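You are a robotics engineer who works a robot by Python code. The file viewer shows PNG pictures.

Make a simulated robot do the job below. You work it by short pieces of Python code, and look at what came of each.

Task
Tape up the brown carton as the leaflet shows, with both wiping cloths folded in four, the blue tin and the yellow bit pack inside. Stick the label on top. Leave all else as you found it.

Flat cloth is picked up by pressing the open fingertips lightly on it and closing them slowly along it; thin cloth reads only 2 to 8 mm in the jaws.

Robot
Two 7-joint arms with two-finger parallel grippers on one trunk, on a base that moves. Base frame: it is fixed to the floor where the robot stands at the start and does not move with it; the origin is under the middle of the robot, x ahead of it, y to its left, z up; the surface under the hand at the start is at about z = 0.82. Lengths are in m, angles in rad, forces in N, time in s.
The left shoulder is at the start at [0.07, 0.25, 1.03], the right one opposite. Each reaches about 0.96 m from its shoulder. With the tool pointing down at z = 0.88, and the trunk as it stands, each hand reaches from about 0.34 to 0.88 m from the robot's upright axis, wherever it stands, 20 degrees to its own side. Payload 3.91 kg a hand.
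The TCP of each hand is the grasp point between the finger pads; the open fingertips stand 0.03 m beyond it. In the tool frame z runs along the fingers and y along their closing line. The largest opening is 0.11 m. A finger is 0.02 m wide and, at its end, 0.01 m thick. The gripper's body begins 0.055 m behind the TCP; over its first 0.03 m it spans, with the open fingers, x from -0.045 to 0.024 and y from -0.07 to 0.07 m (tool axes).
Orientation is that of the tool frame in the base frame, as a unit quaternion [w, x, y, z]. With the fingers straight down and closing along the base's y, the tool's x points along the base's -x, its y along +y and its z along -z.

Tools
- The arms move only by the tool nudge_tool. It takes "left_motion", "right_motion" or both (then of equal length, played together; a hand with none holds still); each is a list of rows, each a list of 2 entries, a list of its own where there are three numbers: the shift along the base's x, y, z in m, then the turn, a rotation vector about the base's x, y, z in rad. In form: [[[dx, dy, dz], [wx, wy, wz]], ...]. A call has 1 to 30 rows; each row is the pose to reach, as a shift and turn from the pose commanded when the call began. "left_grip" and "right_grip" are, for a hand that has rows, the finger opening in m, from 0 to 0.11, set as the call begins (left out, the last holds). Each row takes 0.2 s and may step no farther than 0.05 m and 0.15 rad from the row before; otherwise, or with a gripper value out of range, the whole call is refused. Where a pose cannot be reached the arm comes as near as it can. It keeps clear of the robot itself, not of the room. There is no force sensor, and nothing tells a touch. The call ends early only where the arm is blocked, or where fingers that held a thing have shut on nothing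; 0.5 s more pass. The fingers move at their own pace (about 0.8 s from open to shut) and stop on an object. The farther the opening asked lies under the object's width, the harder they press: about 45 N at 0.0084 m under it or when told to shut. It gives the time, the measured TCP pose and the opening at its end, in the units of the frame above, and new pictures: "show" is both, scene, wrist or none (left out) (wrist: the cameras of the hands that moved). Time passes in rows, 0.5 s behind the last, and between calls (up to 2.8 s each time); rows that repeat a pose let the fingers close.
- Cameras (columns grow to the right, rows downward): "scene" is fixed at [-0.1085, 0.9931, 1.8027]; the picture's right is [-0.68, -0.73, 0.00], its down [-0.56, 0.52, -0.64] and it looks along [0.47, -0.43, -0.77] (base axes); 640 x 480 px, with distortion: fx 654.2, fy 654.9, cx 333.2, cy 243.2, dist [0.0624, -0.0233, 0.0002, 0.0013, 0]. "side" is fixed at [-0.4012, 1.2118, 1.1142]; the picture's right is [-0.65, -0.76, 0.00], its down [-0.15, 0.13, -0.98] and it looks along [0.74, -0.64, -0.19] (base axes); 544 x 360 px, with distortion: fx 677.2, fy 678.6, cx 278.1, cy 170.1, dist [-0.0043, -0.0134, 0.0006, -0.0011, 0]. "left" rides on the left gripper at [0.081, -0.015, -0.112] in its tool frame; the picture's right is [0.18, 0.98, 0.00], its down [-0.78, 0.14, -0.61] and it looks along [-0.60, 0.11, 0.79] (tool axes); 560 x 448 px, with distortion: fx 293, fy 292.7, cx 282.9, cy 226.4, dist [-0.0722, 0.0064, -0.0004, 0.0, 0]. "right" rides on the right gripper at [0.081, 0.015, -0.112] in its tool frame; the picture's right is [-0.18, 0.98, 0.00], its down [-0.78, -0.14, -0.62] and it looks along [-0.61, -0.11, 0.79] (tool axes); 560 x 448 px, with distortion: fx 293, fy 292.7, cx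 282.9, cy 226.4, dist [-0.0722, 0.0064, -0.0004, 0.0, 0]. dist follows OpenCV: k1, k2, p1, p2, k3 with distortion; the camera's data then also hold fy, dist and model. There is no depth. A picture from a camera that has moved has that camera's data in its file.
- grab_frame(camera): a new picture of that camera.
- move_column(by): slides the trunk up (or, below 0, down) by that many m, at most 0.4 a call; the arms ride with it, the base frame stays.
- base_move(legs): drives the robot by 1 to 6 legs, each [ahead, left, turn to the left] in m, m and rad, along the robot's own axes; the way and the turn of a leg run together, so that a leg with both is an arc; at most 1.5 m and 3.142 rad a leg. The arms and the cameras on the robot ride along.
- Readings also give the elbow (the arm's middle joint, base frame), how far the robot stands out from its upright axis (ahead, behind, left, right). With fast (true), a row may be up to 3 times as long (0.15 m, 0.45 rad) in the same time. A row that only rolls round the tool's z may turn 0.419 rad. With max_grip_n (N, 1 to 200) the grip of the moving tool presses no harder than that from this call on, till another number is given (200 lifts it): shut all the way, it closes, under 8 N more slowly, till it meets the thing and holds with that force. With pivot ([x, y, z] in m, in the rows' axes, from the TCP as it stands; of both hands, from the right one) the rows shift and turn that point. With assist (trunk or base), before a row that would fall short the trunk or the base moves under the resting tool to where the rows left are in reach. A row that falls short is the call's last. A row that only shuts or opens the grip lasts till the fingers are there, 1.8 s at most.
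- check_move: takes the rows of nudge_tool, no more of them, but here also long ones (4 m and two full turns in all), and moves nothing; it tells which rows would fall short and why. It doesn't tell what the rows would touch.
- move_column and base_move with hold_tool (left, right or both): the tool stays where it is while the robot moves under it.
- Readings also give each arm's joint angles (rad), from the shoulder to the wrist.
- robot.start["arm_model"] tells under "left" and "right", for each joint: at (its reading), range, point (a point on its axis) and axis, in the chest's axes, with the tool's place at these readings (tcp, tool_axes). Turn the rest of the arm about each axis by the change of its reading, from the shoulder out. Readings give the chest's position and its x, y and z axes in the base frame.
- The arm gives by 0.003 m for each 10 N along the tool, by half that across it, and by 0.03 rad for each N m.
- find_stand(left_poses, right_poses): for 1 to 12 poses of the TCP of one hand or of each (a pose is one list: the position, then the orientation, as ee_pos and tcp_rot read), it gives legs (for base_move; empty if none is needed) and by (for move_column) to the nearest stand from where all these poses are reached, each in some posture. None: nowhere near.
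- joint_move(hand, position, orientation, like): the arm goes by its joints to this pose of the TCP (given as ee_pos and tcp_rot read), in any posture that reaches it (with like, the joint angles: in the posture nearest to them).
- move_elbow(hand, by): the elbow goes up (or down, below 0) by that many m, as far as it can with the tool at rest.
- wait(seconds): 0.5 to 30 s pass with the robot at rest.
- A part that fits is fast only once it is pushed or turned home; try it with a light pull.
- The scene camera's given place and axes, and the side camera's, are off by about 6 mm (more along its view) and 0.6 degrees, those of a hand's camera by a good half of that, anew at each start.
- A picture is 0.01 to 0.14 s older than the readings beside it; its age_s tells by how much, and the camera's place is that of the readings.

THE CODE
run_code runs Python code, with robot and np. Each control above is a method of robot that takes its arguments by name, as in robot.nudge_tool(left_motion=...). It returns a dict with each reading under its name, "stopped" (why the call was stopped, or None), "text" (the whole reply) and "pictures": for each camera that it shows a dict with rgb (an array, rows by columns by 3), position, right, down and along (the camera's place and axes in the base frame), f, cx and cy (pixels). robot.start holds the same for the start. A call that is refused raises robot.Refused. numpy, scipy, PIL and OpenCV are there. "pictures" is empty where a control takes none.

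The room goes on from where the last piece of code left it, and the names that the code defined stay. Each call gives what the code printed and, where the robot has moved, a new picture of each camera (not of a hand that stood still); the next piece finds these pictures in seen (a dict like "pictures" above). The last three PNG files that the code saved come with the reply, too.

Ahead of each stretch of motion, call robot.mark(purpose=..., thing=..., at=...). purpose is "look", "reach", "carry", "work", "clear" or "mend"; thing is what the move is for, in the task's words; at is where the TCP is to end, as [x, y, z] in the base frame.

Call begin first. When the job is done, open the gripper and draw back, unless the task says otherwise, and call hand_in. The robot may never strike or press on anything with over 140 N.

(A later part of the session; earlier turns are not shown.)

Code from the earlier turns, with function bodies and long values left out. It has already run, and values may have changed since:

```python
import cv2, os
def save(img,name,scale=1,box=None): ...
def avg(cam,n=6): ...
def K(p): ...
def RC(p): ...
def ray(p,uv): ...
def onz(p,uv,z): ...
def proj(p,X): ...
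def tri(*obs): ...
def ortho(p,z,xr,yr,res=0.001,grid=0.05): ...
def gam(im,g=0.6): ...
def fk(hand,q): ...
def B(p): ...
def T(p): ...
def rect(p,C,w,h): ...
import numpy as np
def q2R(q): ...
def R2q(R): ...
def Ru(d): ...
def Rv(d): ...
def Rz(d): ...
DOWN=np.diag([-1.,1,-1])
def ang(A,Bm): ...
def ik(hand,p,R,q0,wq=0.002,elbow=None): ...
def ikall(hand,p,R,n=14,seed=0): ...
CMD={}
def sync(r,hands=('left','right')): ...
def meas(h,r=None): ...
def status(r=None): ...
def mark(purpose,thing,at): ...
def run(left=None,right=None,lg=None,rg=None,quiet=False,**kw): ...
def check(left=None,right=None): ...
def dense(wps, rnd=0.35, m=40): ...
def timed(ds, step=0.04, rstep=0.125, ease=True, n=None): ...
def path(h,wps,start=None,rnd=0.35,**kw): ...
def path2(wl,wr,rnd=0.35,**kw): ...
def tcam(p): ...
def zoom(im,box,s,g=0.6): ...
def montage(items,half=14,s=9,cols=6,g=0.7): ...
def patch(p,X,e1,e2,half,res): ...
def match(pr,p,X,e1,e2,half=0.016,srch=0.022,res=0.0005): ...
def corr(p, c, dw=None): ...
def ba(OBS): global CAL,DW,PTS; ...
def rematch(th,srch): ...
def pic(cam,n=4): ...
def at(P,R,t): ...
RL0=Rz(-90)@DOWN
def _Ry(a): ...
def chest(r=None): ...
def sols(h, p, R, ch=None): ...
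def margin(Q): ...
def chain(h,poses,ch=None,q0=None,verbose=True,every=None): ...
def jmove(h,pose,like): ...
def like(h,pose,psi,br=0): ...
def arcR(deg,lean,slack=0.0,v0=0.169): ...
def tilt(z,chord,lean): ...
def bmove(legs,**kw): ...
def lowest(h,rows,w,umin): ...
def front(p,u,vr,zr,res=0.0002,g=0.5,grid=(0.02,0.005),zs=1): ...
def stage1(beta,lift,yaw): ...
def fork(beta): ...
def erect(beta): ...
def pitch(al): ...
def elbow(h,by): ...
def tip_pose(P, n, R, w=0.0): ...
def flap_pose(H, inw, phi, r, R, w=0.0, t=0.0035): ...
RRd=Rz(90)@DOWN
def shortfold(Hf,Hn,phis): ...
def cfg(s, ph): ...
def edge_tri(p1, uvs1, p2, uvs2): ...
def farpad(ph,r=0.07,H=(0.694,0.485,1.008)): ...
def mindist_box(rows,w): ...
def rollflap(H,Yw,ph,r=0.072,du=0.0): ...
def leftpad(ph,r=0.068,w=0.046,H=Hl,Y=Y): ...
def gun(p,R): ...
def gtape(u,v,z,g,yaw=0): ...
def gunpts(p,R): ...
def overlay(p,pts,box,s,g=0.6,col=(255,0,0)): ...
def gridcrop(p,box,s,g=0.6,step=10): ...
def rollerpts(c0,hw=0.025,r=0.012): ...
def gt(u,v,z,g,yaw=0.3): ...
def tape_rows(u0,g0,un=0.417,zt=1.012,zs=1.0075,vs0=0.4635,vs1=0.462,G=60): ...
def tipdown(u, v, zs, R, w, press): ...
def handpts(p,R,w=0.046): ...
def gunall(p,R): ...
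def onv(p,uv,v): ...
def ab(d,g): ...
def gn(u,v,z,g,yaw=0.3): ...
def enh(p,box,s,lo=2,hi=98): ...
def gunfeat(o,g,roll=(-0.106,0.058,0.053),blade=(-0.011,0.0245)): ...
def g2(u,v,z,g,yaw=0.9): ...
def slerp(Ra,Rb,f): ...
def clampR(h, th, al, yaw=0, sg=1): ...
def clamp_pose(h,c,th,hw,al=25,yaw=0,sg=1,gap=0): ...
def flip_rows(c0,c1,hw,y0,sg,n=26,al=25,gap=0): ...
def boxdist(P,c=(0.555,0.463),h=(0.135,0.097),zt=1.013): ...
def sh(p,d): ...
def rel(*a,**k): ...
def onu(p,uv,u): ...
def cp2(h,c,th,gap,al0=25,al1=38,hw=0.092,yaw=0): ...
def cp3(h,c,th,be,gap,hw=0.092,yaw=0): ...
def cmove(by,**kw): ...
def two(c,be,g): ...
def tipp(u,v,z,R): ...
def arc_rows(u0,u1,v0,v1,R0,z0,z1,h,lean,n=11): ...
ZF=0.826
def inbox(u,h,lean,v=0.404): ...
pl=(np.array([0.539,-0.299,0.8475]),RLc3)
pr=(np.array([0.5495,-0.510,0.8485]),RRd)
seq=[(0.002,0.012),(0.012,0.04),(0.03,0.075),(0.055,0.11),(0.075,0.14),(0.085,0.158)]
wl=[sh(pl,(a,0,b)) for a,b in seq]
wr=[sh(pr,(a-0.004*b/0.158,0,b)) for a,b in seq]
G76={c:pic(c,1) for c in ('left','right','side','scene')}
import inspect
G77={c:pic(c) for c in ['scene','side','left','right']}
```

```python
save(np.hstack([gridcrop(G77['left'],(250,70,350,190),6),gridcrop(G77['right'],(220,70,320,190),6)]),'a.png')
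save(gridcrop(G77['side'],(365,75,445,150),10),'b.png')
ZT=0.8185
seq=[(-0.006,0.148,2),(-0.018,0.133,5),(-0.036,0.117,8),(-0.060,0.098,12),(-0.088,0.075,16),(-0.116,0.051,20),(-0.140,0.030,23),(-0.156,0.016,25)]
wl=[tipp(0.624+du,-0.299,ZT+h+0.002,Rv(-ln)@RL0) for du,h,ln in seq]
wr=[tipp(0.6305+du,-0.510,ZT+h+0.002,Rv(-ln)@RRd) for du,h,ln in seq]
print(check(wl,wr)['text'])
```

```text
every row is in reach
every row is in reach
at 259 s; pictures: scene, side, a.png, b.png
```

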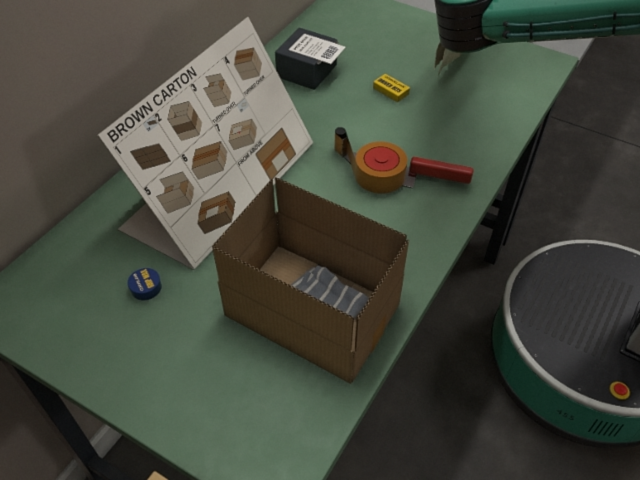

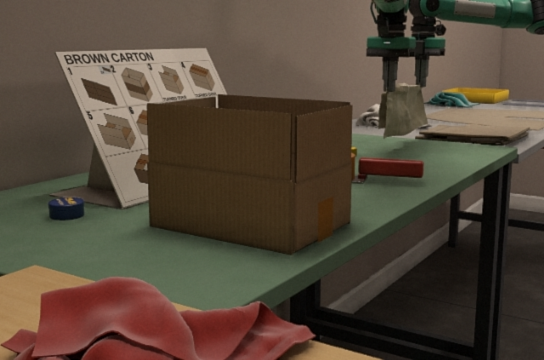

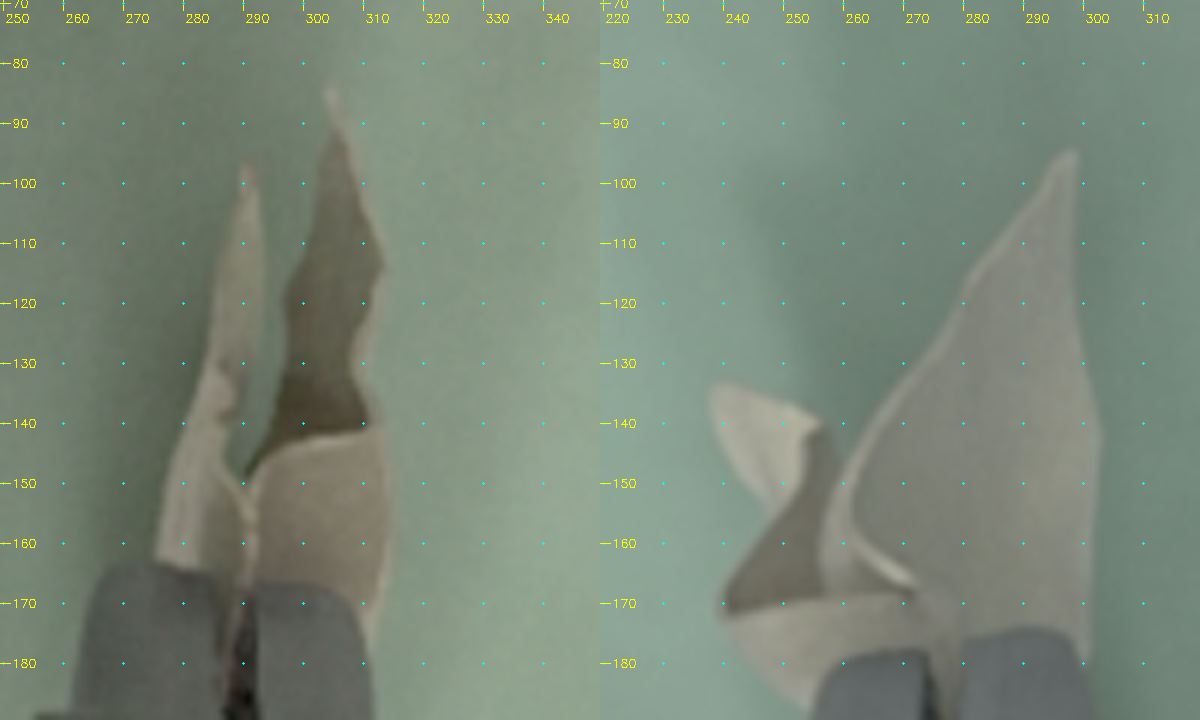

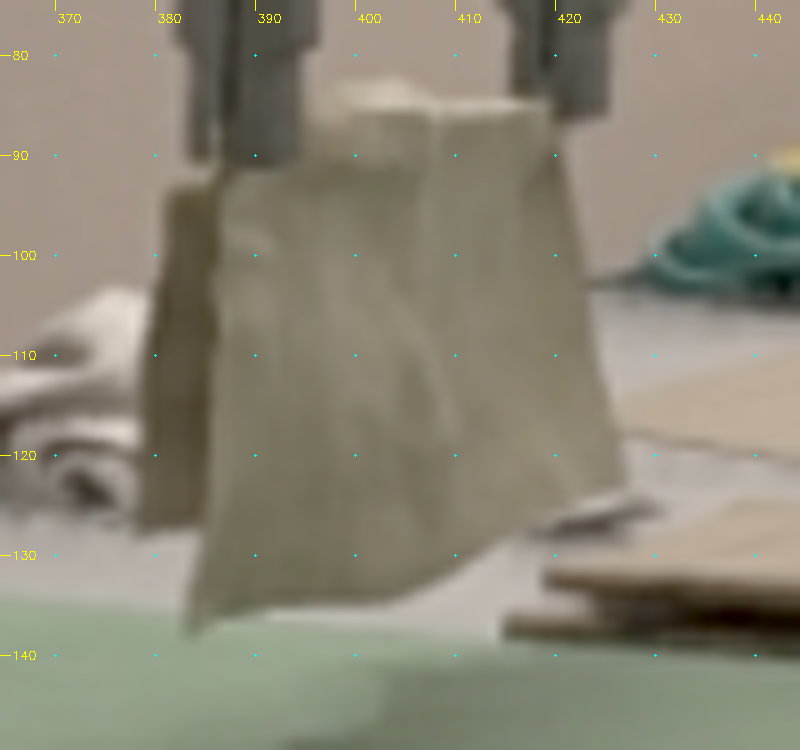

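```python
seq=[(-0.005,0.147,2),(-0.018,0.132,5),(-0.038,0.118,8),(-0.063,0.102,12),(-0.092,0.080,16),(-0.121,0.056,20),(-0.147,0.033,23),(-0.164,0.016,25)]
wl=[tipp(0.624+du,-0.299,ZT+h+0.002,Rv(-ln)@RL0) for du,h,ln in seq]
wr=[tipp(0.6305+du,-0.510,ZT+h+0.002,Rv(-ln)@RRd) for du,h,ln in seq]
mark('carry','beige wiping cloth',wl[-1][0])
run(wl,wr)
G78={c:pic(c) for c in ['scene','side','left','right']}
save(np.hstack([gam(G78['left']['rgb'],0.7),gam(G78['right']['rgb'],0.7)]),'b.png',1.4)
save(gridcrop(G78['side'],(365,75,505,185),7),'c.png')
```

```text
t 261.6 stopped: None base [ 0.0325 -0.2949] -0.6 chest z 1.3408
  left [ 0.4452 -0.299   0.8641] err [-2.1  0.   0.4] rot [ 0.4 -0.4 -0. ] w 0.0021 q [ 1.03  0.3  -1.91  1.93  0.45 -1.47  0.32] elb [0.43 0.05 1.13]
  right [ 0.4521 -0.5108  0.8636] err [-1.7 -0.8 -0.1] rot [-0.2 -0.1  0.3] w 0.0021 q [ 0.56  0.89 -1.37  2.13  0.29 -1.27 -0.23] elb [ 0.24 -0.85  1.12]
at 262 s; pictures: scene, right, left, side, b.png, c.png
```

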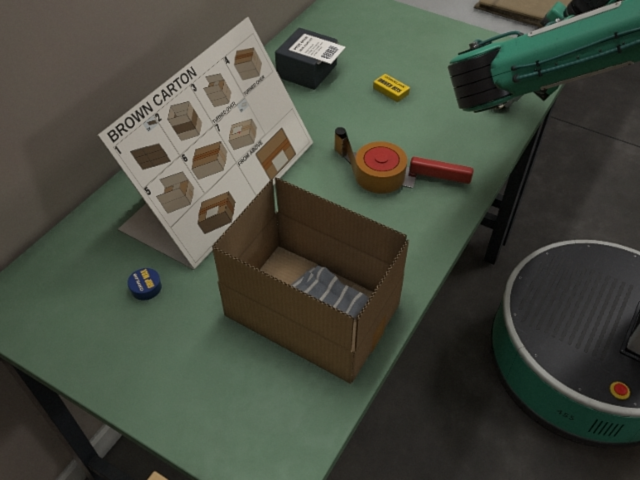

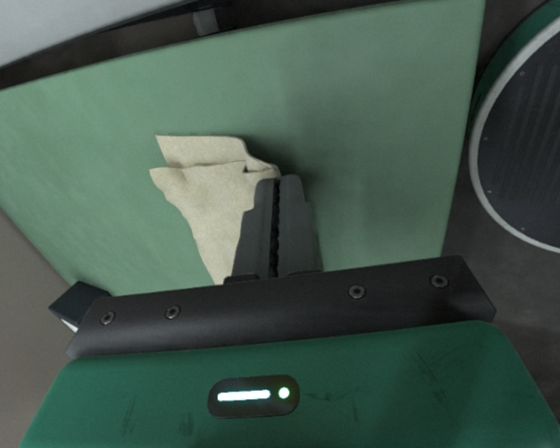

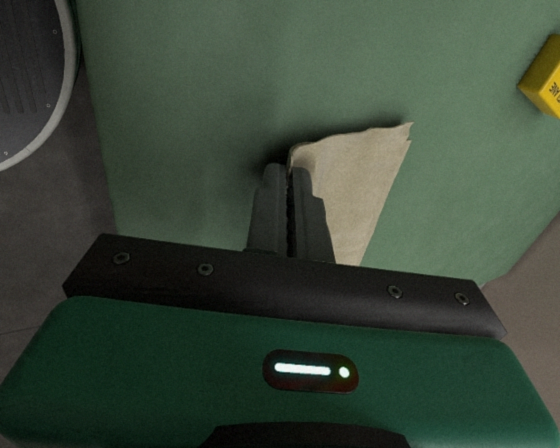

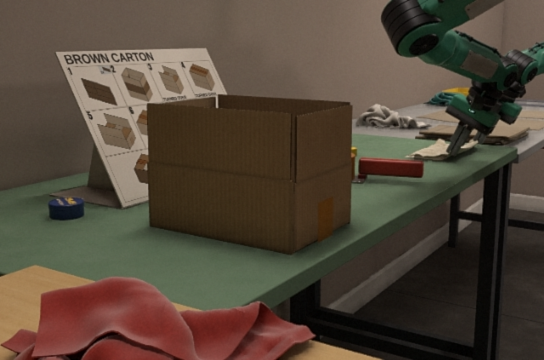

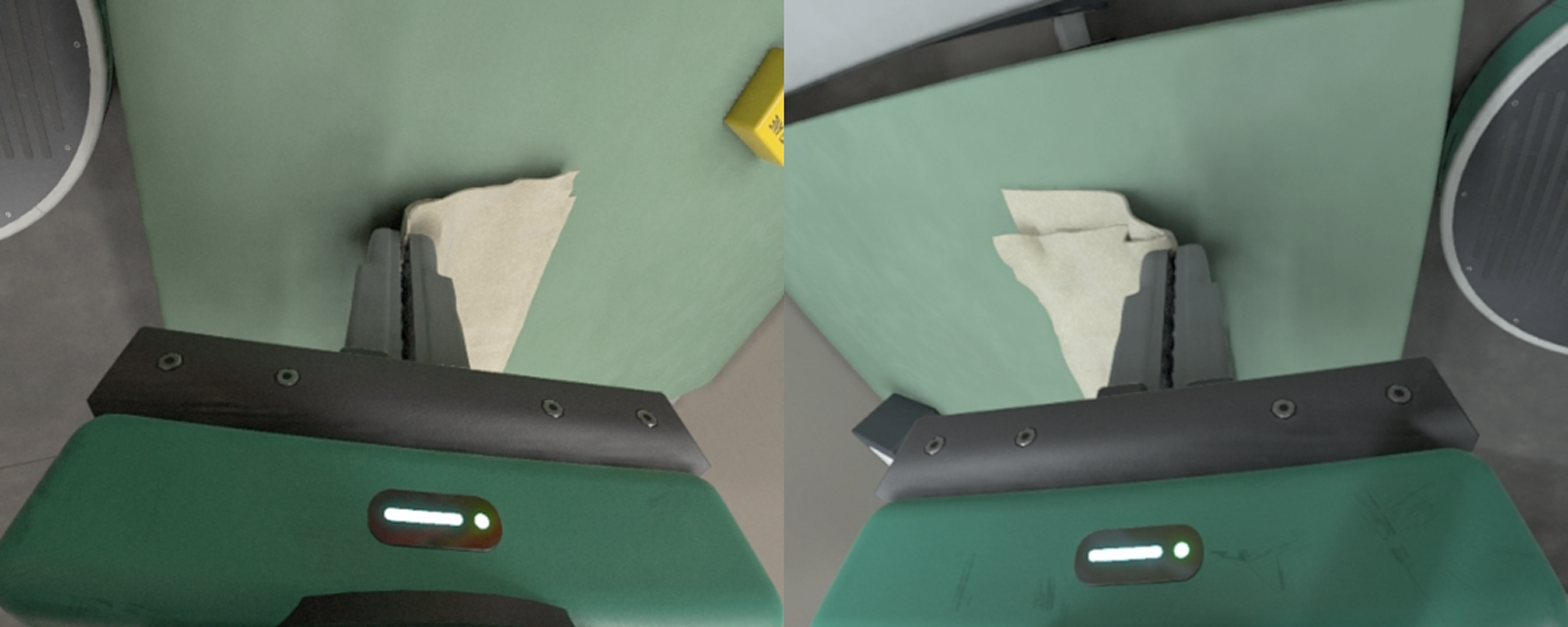

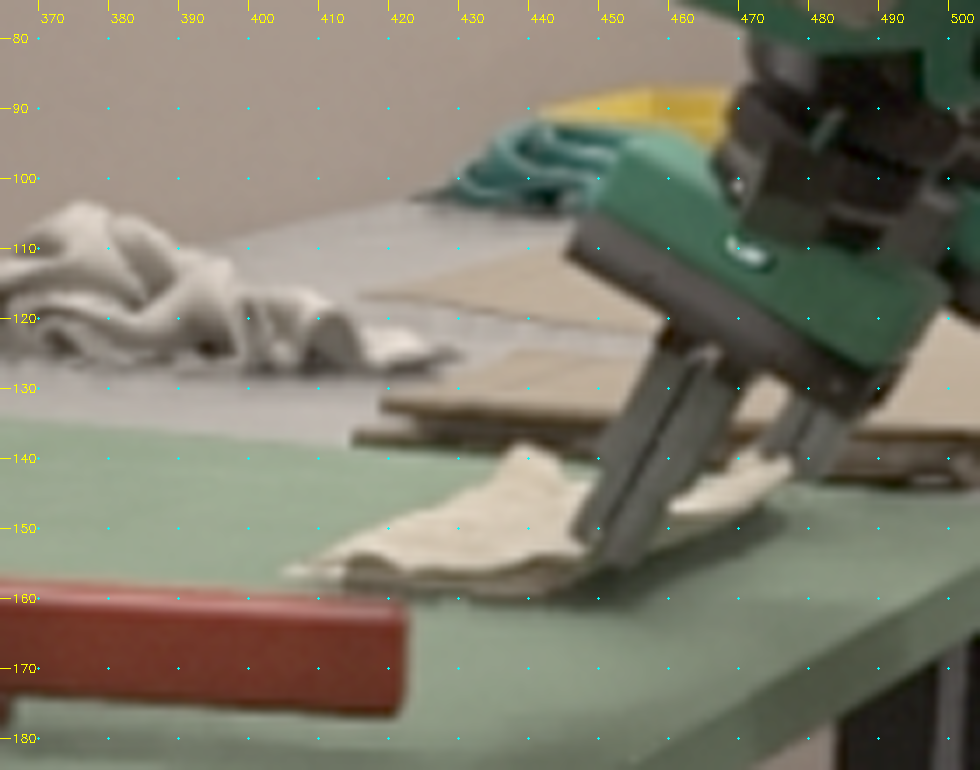

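```python
L0=CMD['left'];R0=CMD['right']
zt=L0[1]@np.array([0,0,1.])
wl=[sh(L0,(-0.002,0,0.002)),sh(L0,(-0.012,0,0.012)),(L0[0]+np.array([-0.018,0,0.045]),Rv(-20)@RL0),(L0[0]+np.array([0.0,-0.005,0.085]),Rv(-12)@RL0),(L0[0]+np.array([0.03,-0.02,0.11]),Rv(-5)@Rz(4)@RL0)]
wr=[sh(R0,(-0.002,0,0.002)),sh(R0,(-0.012,0,0.012)),(R0[0]+np.array([-0.018,0,0.045]),Rv(-20)@RRd),(R0[0]+np.array([0.0,-0.005,0.085]),Rv(-12)@RRd),(R0[0]+np.array([0.03,-0.02,0.11]),Rv(-5)@RRd)]
print(check(wl,wr)['text'])
mark('clear','beige wiping cloth',wl[-1][0])
run([wl[0]]+wl,[wr[0]]+wr,lg=0.03,rg=0.03)
G79={c:pic(c) for c in ['scene','side','left','right']}
save(np.hstack([gam(G79['left']['rgb'],0.7),gam(G79['right']['rgb'],0.7)]),'b.png',1.4)
save(gridcrop(G79['side'],(365,75,505,185),7),'c.png')
save(np.hstack([gam(ortho(G79[c],0.822,(0.40,0.66),(-0.58,-0.24),0.0005),0.7) for c in ['left','right']]),'a.png')
```

```text
every row is in reach
every row is in reach
t 264.0 stopped: None base [ 0.0326 -0.2949] -0.6 chest z 1.3411
  left [ 0.4769 -0.3191  0.973 ] err [-0.4 -0.1 -0.7] rot [ 0.5 -0.6 -0.1] w 0.0303 q [ 1.17  0.3  -1.63  1.9   1.04 -1.54  0.13] elb [0.46 0.05 1.19]
  right [ 0.4833 -0.5313  0.9724] err [-0.5 -1.3 -1.3] rot [ 0.  -0.4  0.1] w 0.03 q [ 0.81  0.92 -1.21  2.14  0.97 -1.54 -0.45] elb [ 0.28 -0.86  1.17]
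at 264 s; pictures: scene, right, left, side, b.png, c.png, a.png
```

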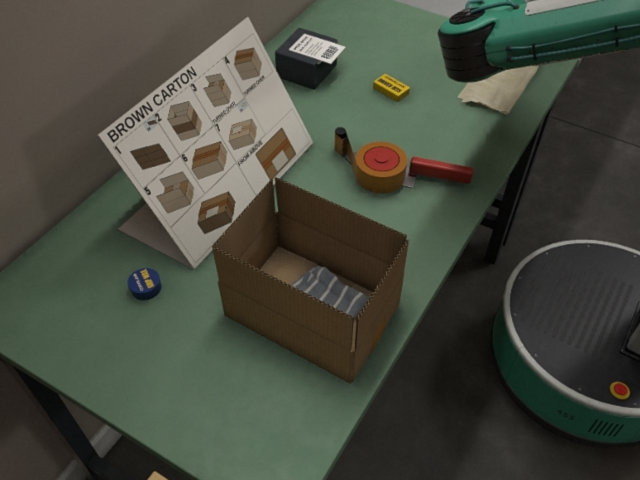

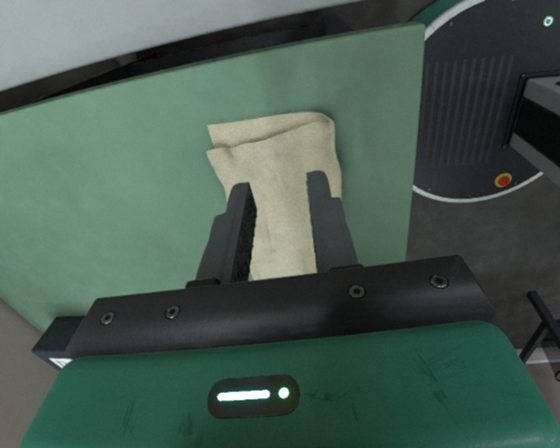

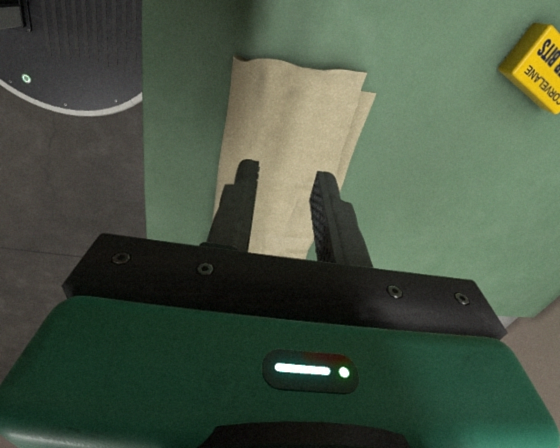

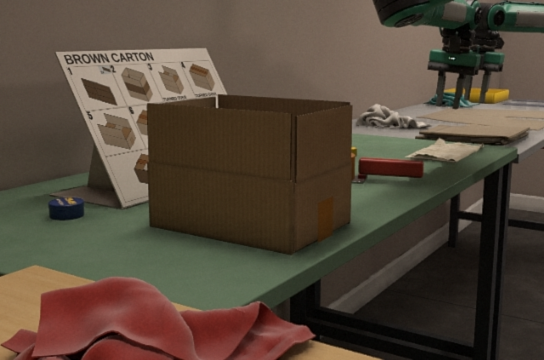

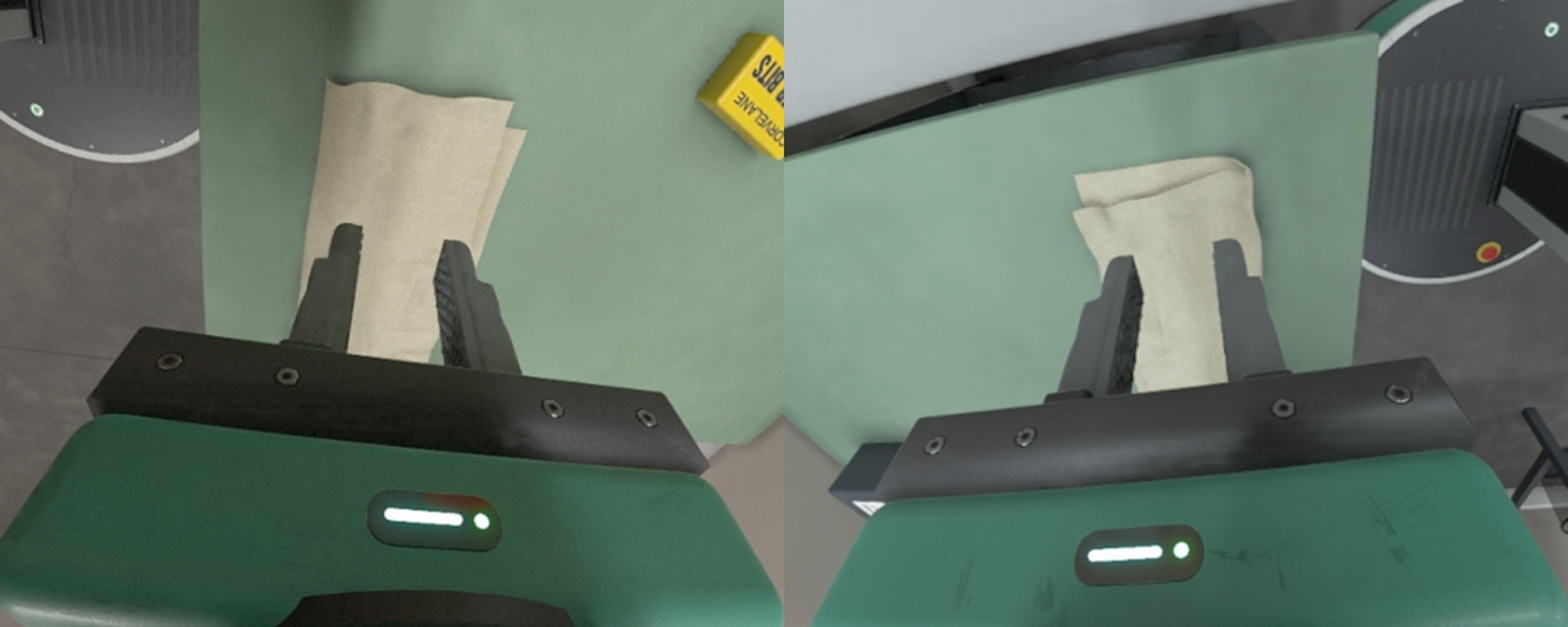

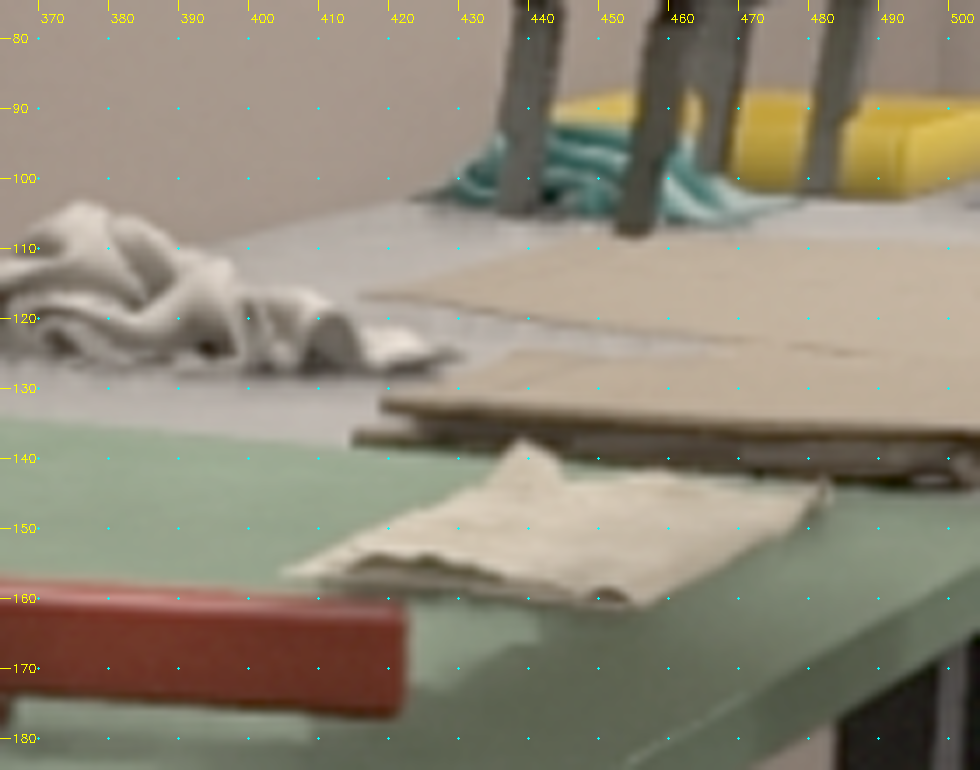

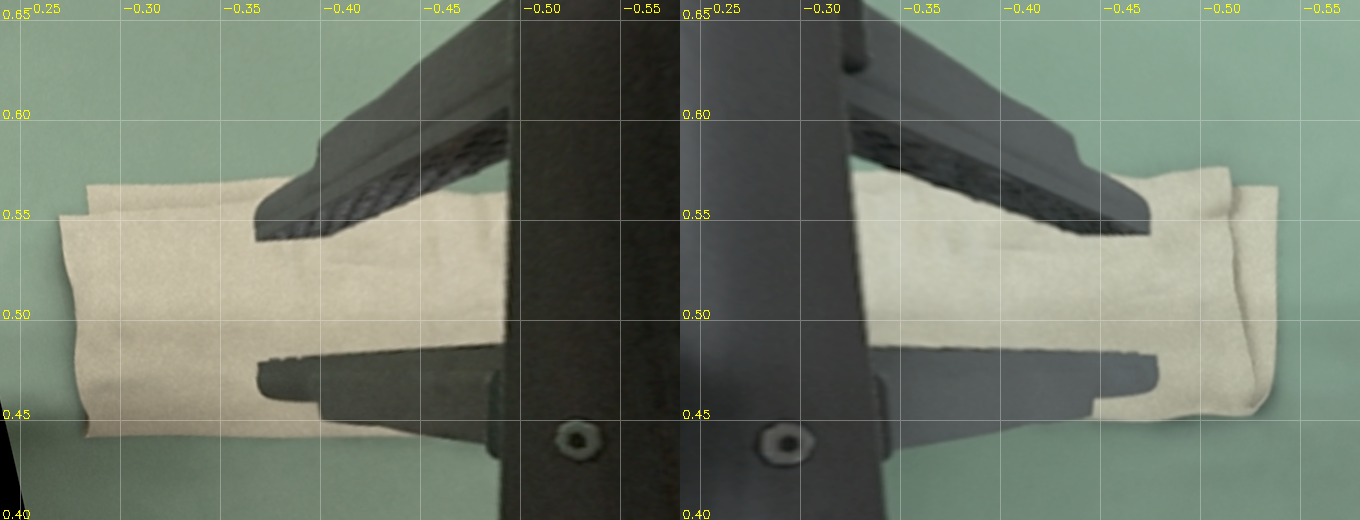

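```python
wl=[(np.array([0.497,-0.375,0.94]),Rz(60)@RL0),(np.array([0.505,-0.402,0.885]),DOWN),(np.array([0.505,-0.402,0.868]),DOWN)]
wr=[(np.array([0.56,-0.575,0.995]),Rz(-15)@RRd),(np.array([0.66,-0.56,1.0]),Rz(-40)@RRd),(np.array([0.70,-0.52,1.0]),Rz(-55)@RRd)]
a,b=path2(wl,wr)
print(len(a));print(check(a,b)['text'])
for x,y in zip(a,b):
    A=handpts(x[0],x[1],0.052);Bp=handpts(y[0],y[1],0.03)
    print(np.round(x[0],3),np.round(y[0],3),round(float(np.min(np.linalg.norm(A[:,None]-Bp[None],axis=2))),3))
```

```text
14
every row is in reach
every row is in reach
[ 0.479 -0.323  0.971] [ 0.495 -0.537  0.977] 0.112
[ 0.481 -0.33   0.967] [ 0.515 -0.548  0.982] 0.109
[ 0.483 -0.336  0.963] [ 0.535 -0.56   0.988] 0.108
[ 0.486 -0.343  0.959] [ 0.557 -0.569  0.993] 0.108
[ 0.488 -0.35   0.955] [ 0.574 -0.571  0.995] 0.105
[ 0.491 -0.357  0.951] [ 0.591 -0.57   0.997] 0.101
[ 0.493 -0.364  0.946] [ 0.609 -0.568  0.997] 0.1
[ 0.495 -0.369  0.941] [ 0.626 -0.565  0.998] 0.102
[ 0.497 -0.376  0.934] [ 0.643 -0.562  0.999] 0.103
[ 0.499 -0.383  0.923] [ 0.659 -0.557  1.   ] 0.099
[ 0.501 -0.39   0.91 ] [ 0.672 -0.548  1.   ] 0.093
[ 0.503 -0.396  0.898] [ 0.683 -0.537  1.   ] 0.09
[ 0.505 -0.401  0.885] [ 0.695 -0.525  1.   ] 0.095
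[ 0.505 -0.402  0.868] [ 0.7  -0.52  1.  ] 0.102
at 264 s; pictures: scene, side
```

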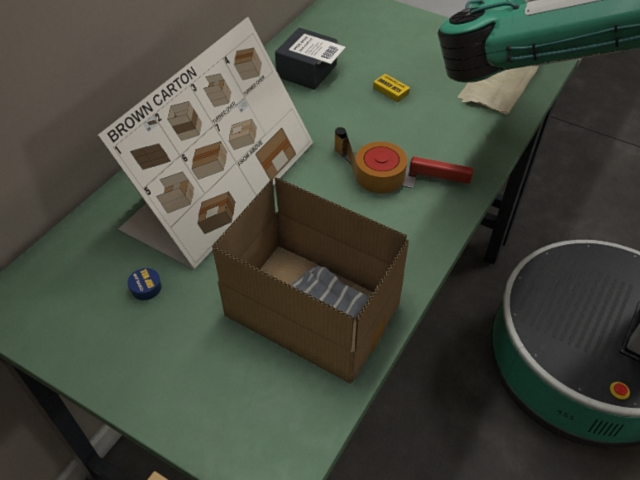

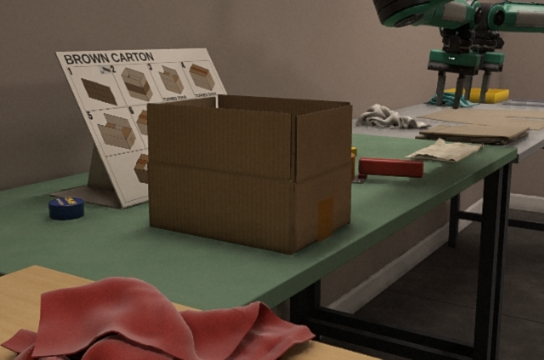

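```python
mark('reach','beige wiping cloth',a[-1][0])
run(a,b,lg=0.052,rg=0.07)
G80={c:pic(c) for c in ['scene','side','left','right']}
save(np.hstack([gam(G80['left']['rgb'],0.7),gam(G80['right']['rgb'],0.7)]),'b.png',1.4)
save(np.hstack([gam(ortho(G80[c],0.822,(0.40,0.66),(-0.58,-0.24),0.0005),0.7) for c in ['left','right']]),'a.png')
```

```text
t 268.0 stopped: None base [ 0.0326 -0.2949] -0.6 chest z 1.3414
  left [ 0.5036 -0.4019  0.8684] err [-1.4  0.1  0.4] rot [ 0.7  0.7 -0.4] w 0.0522 q [ 0.87  0.06 -1.45  1.44  0.88 -1.55  1.36] elb [ 0.41 -0.04  1.09]
  right [ 0.6984 -0.5205  0.9997] err [-1.6 -0.5 -0.3] rot [-0.2  0.2  0.5] w 0.0702 q [ 1.02  0.54 -1.07  1.39  1.08 -1.67  0.08] elb [ 0.4  -0.74  1.17]
at 268 s; pictures: scene, right, left, side, b.png, a.png
```

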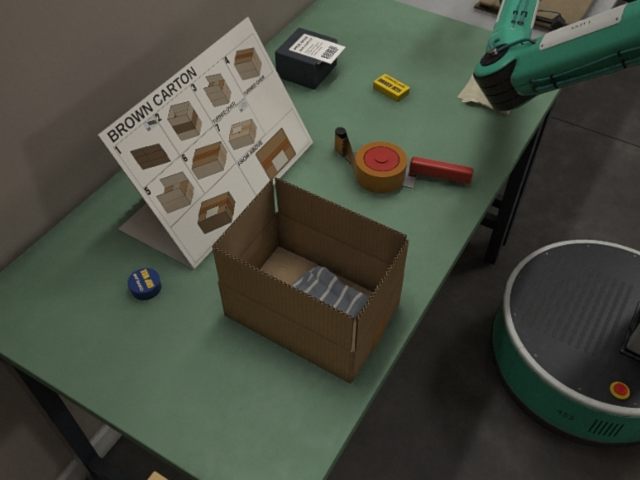

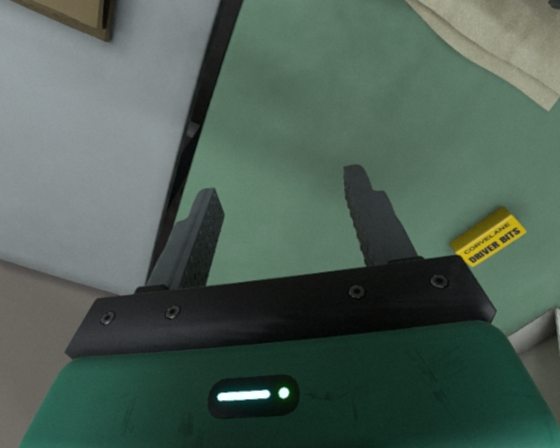

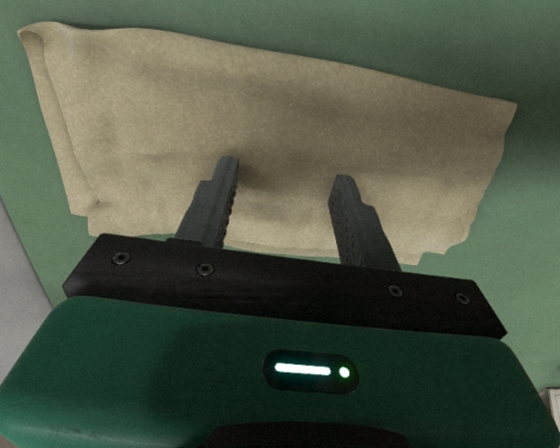

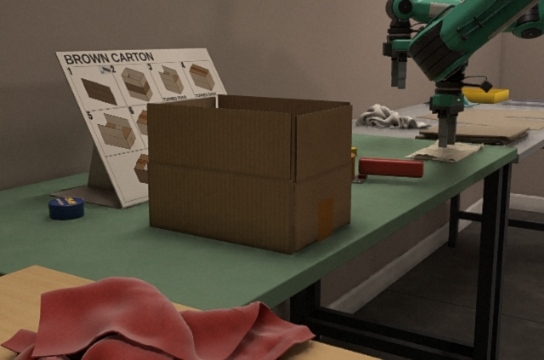

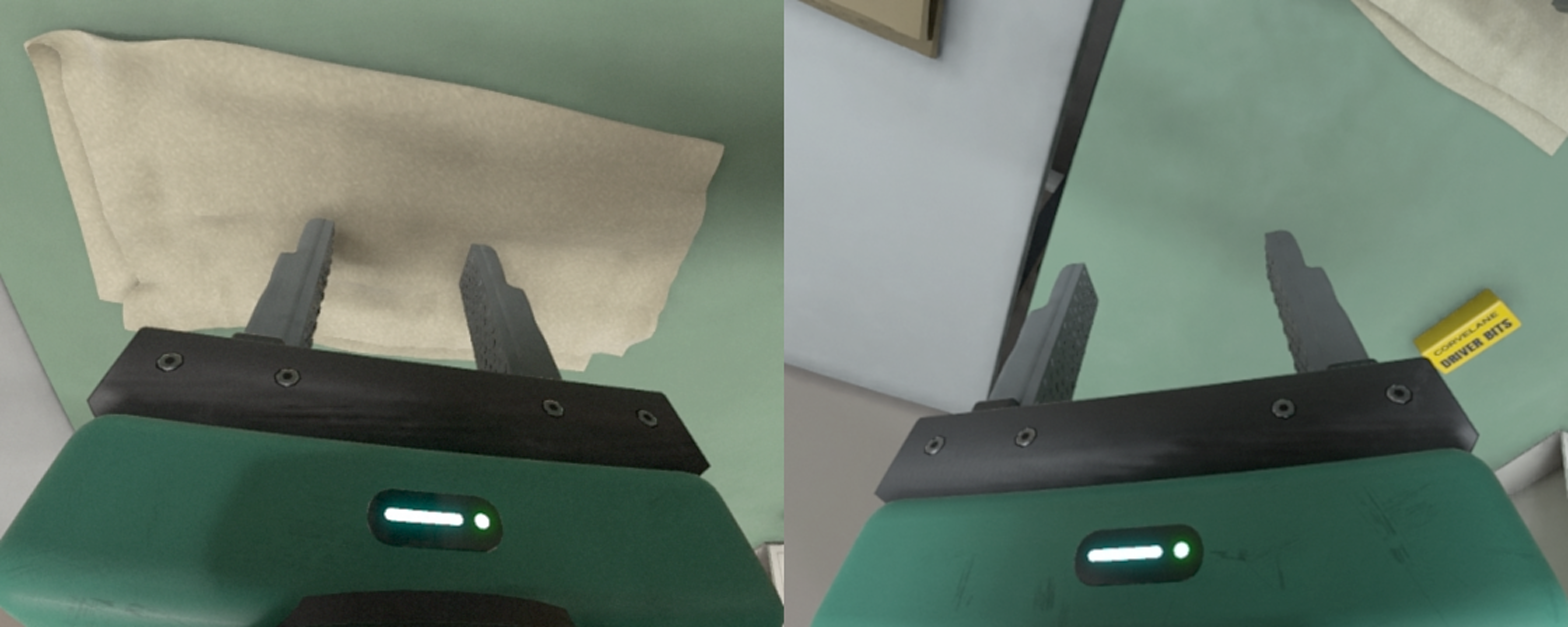

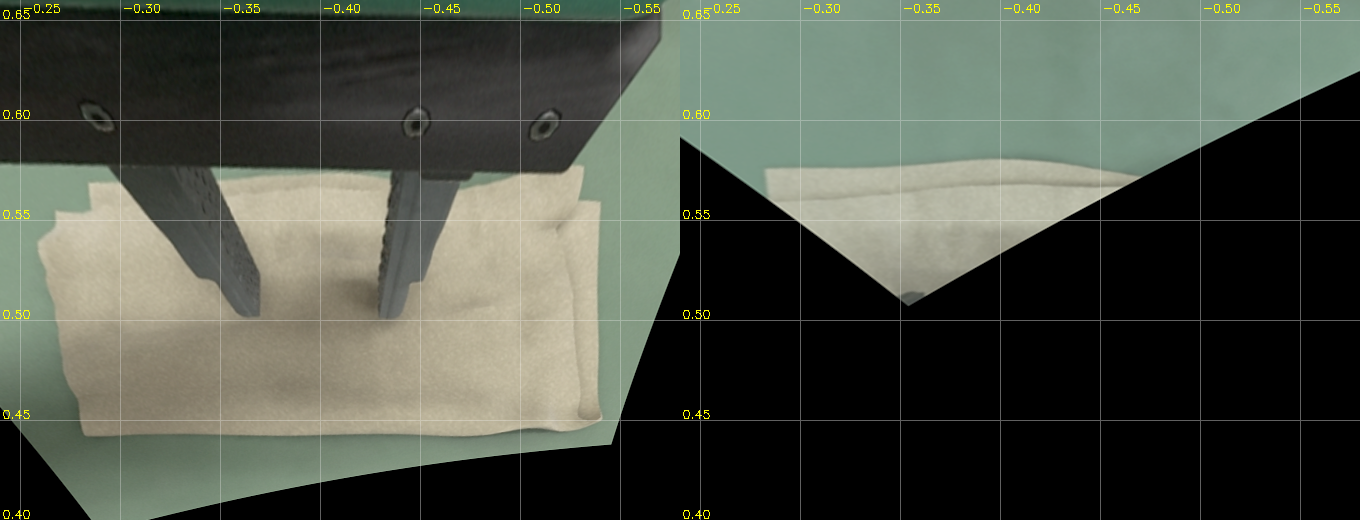

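```python
P=np.array([0.505,-0.404,0.8465])
mark('reach','beige wiping cloth',P)
run([(P+[0,0,0.008],DOWN),(P,DOWN)],None)
mark('work','beige wiping cloth',P+[0,0,0.17])
run([(P,DOWN)],None,lg=0.0,max_grip_n=35)
```

```text
t 268.8 stopped: None base [ 0.0326 -0.2948] -0.6 chest z 1.3418
  left [ 0.5041 -0.4043  0.8524] err [-0.9 -0.3  5.9] rot [ 0.2  0.6 -0.4] w 0.0519 q [ 0.85  0.05 -1.46  1.4   0.86 -1.51  1.34] elb [ 0.4  -0.05  1.08]
  right [ 0.6975 -0.5201  1.0006] err [-2.5 -0.1  0.6] rot [-0.2  0.2  0.5] w 0.0702 q [ 1.02  0.54 -1.07  1.39  1.08 -1.67  0.08] elb [ 0.4  -0.74  1.17]
t 271.1 stopped: None base [ 0.0326 -0.2949] -0.6 chest z 1.3416
  left [ 0.5045 -0.4054  0.8524] err [-0.5 -1.4  5.9] rot [ 0.1  0.5 -0.4] w 0.0096 q [ 0.85  0.05 -1.46  1.4   0.86 -1.51  1.34] elb [ 0.4  -0.05  1.08]
  right [ 0.698  -0.5208  1.0002] err [-2.  -0.8  0.2] rot [-0.2  0.2  0.5] w 0.0702 q [ 1.02  0.54 -1.07  1.39  1.08 -1.67  0.08] elb [ 0.4  -0.74  1.17]
at 271 s; pictures: scene, left, side
```

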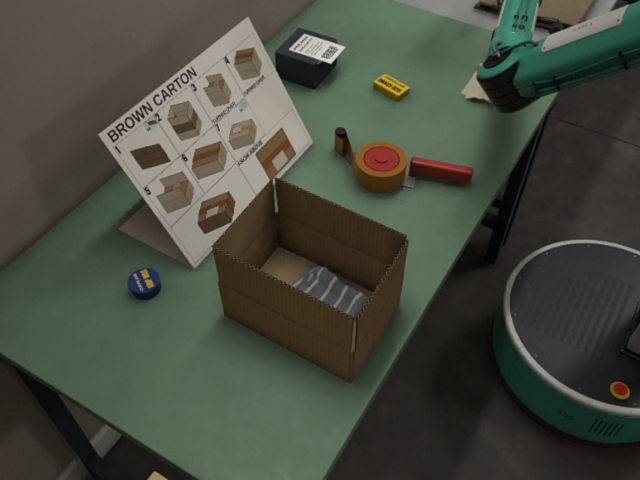

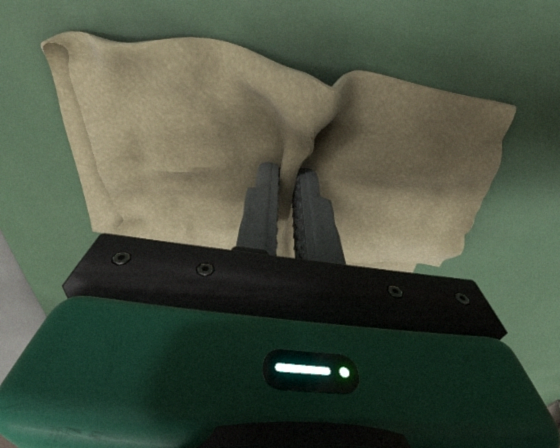

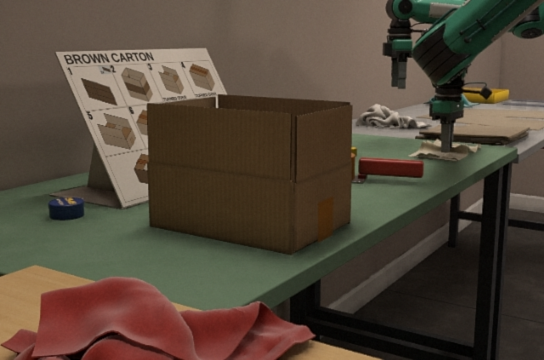

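```python
rows=[(P+[0,0,z],DOWN) for z in [0.003,0.005,0.007,0.015,0.035,0.06,0.09,0.12,0.15,0.17]]
run(rows,None,lg=0.0,max_grip_n=35)
G81={c:pic(c) for c in ['scene','side','left','right']}
save(np.hstack([gam(G81['left']['rgb'],0.7),gam(G81['right']['rgb'],0.7)]),'b.png',1.4)
save(gridcrop(G81['side'],(385,65,505,175),7),'c.png')
```

```text
t 273.6 stopped: None base [ 0.0325 -0.2949] -0.6 chest z 1.3403
  left [ 0.5034 -0.4036  1.0173] err [-1.6  0.4  0.8] rot [ 0.5  0.3 -0.3] w 0.009 q [ 1.05  0.07 -1.35  1.66  1.06 -1.78  1.48] elb [ 0.45 -0.04  1.15]
  right [ 0.6985 -0.5205  0.9995] err [-1.5 -0.5 -0.5] rot [-0.2  0.2  0.5] w 0.0702 q [ 1.02  0.54 -1.07  1.4   1.08 -1.67  0.08] elb [ 0.4  -0.74  1.17]
at 275 s; pictures: scene, left, side, b.png, c.png
```

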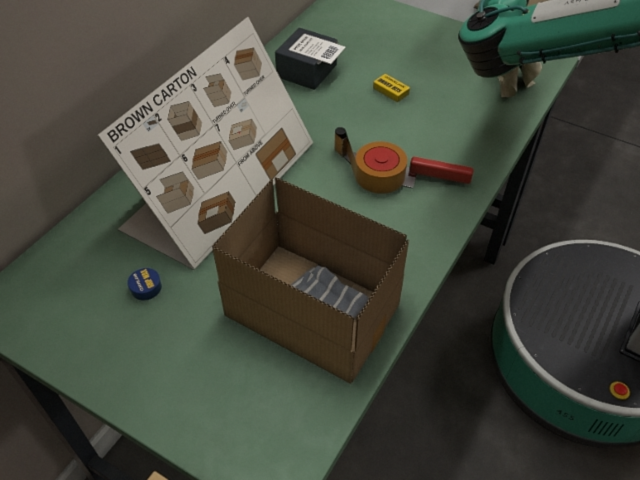

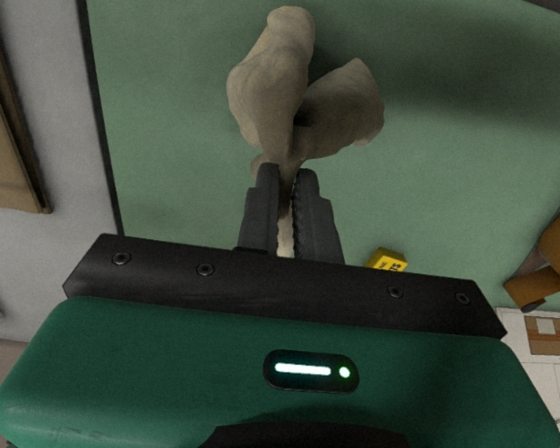

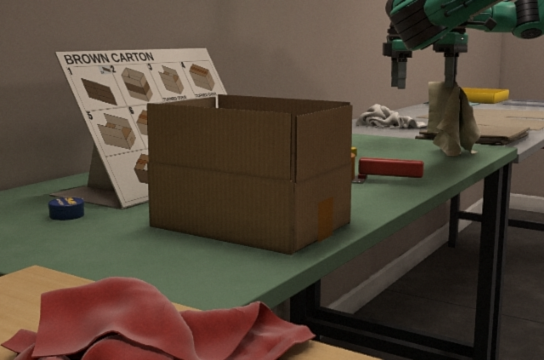

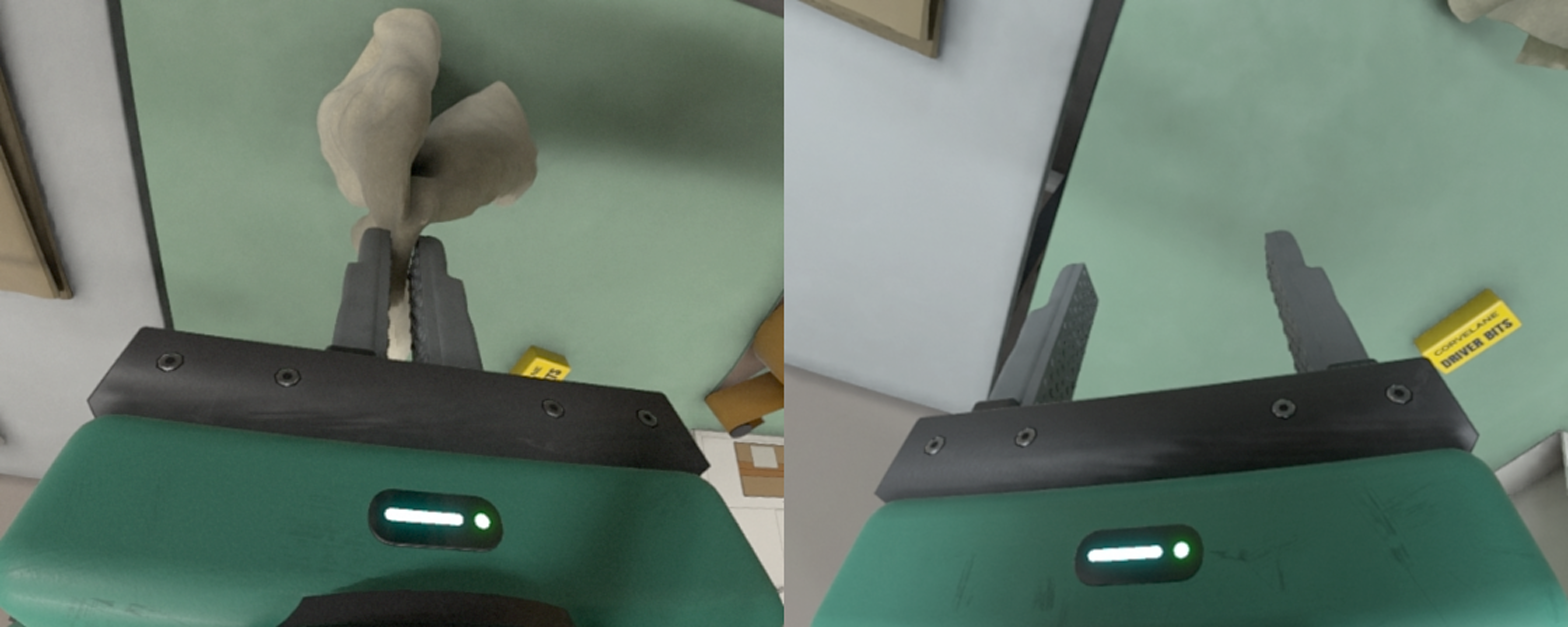

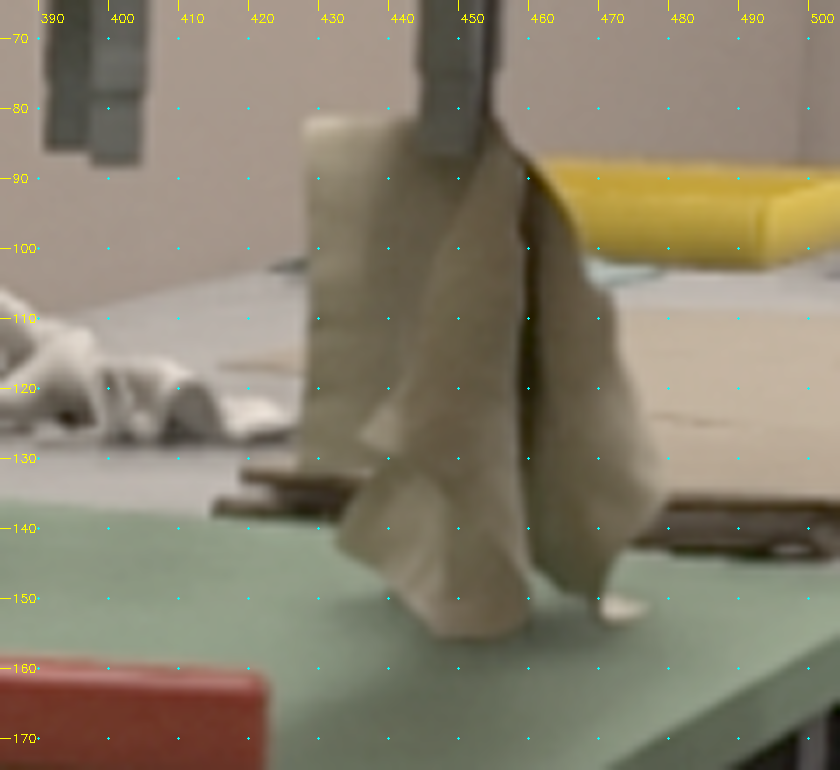

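```python
g={c:pic(c,12) for c in ['scene','side','left','right']}
G81=g
save(gridcrop(g['left'],(200,0,400,270),4,g=0.55,step=20),'a.png')
save(gridcrop(g['scene'],(470,40,570,120),10,g=0.5),'b.png')
save(np.hstack([gridcrop(g['side'],(415,70,490,165),9,g=0.6),gridcrop(g['right'],(465,0,560,95),9,g=0.6)]),'c.png')
for uv in [(452,155),(473,152),(428,131),(428,82),(449,86),(436,127),(432,142),(480,135)]:
    print(uv,np.round(onv(g['side'],uv,-0.404),3),np.round(onv(g['side'],uv,-0.36),3),np.round(onz(g['side'],uv,0.82),3))
```

```text
(452, 155) [ 0.496 -0.404  0.812] [ 0.482 -0.36   0.82 ] [ 0.482 -0.359  0.82 ]
(473, 152) [ 0.443 -0.404  0.825] [ 0.43  -0.36   0.832] [ 0.451 -0.431  0.82 ]
(428, 131) [ 0.563 -0.404  0.869] [ 0.547 -0.36   0.875] [ 0.684 -0.738  0.82 ]
(428, 82) [ 0.568 -0.404  0.994] [ 0.552 -0.36   0.998] [ 1.474 -2.878  0.82 ]
(449, 86) [ 0.513 -0.404  0.986] [ 0.498 -0.36   0.99 ] [ 1.25  -2.616  0.82 ]
(436, 127) [ 0.542 -0.404  0.881] [ 0.526 -0.36   0.887] [ 0.695 -0.842  0.82 ]
(432, 142) [ 0.551 -0.404  0.841] [ 0.535 -0.36   0.848] [ 0.597 -0.533  0.82 ]
(480, 135) [ 0.428 -0.404  0.869] [ 0.415 -0.36   0.875] [ 0.523 -0.739  0.82 ]
at 275 s; pictures: a.png, b.png, c.png
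```

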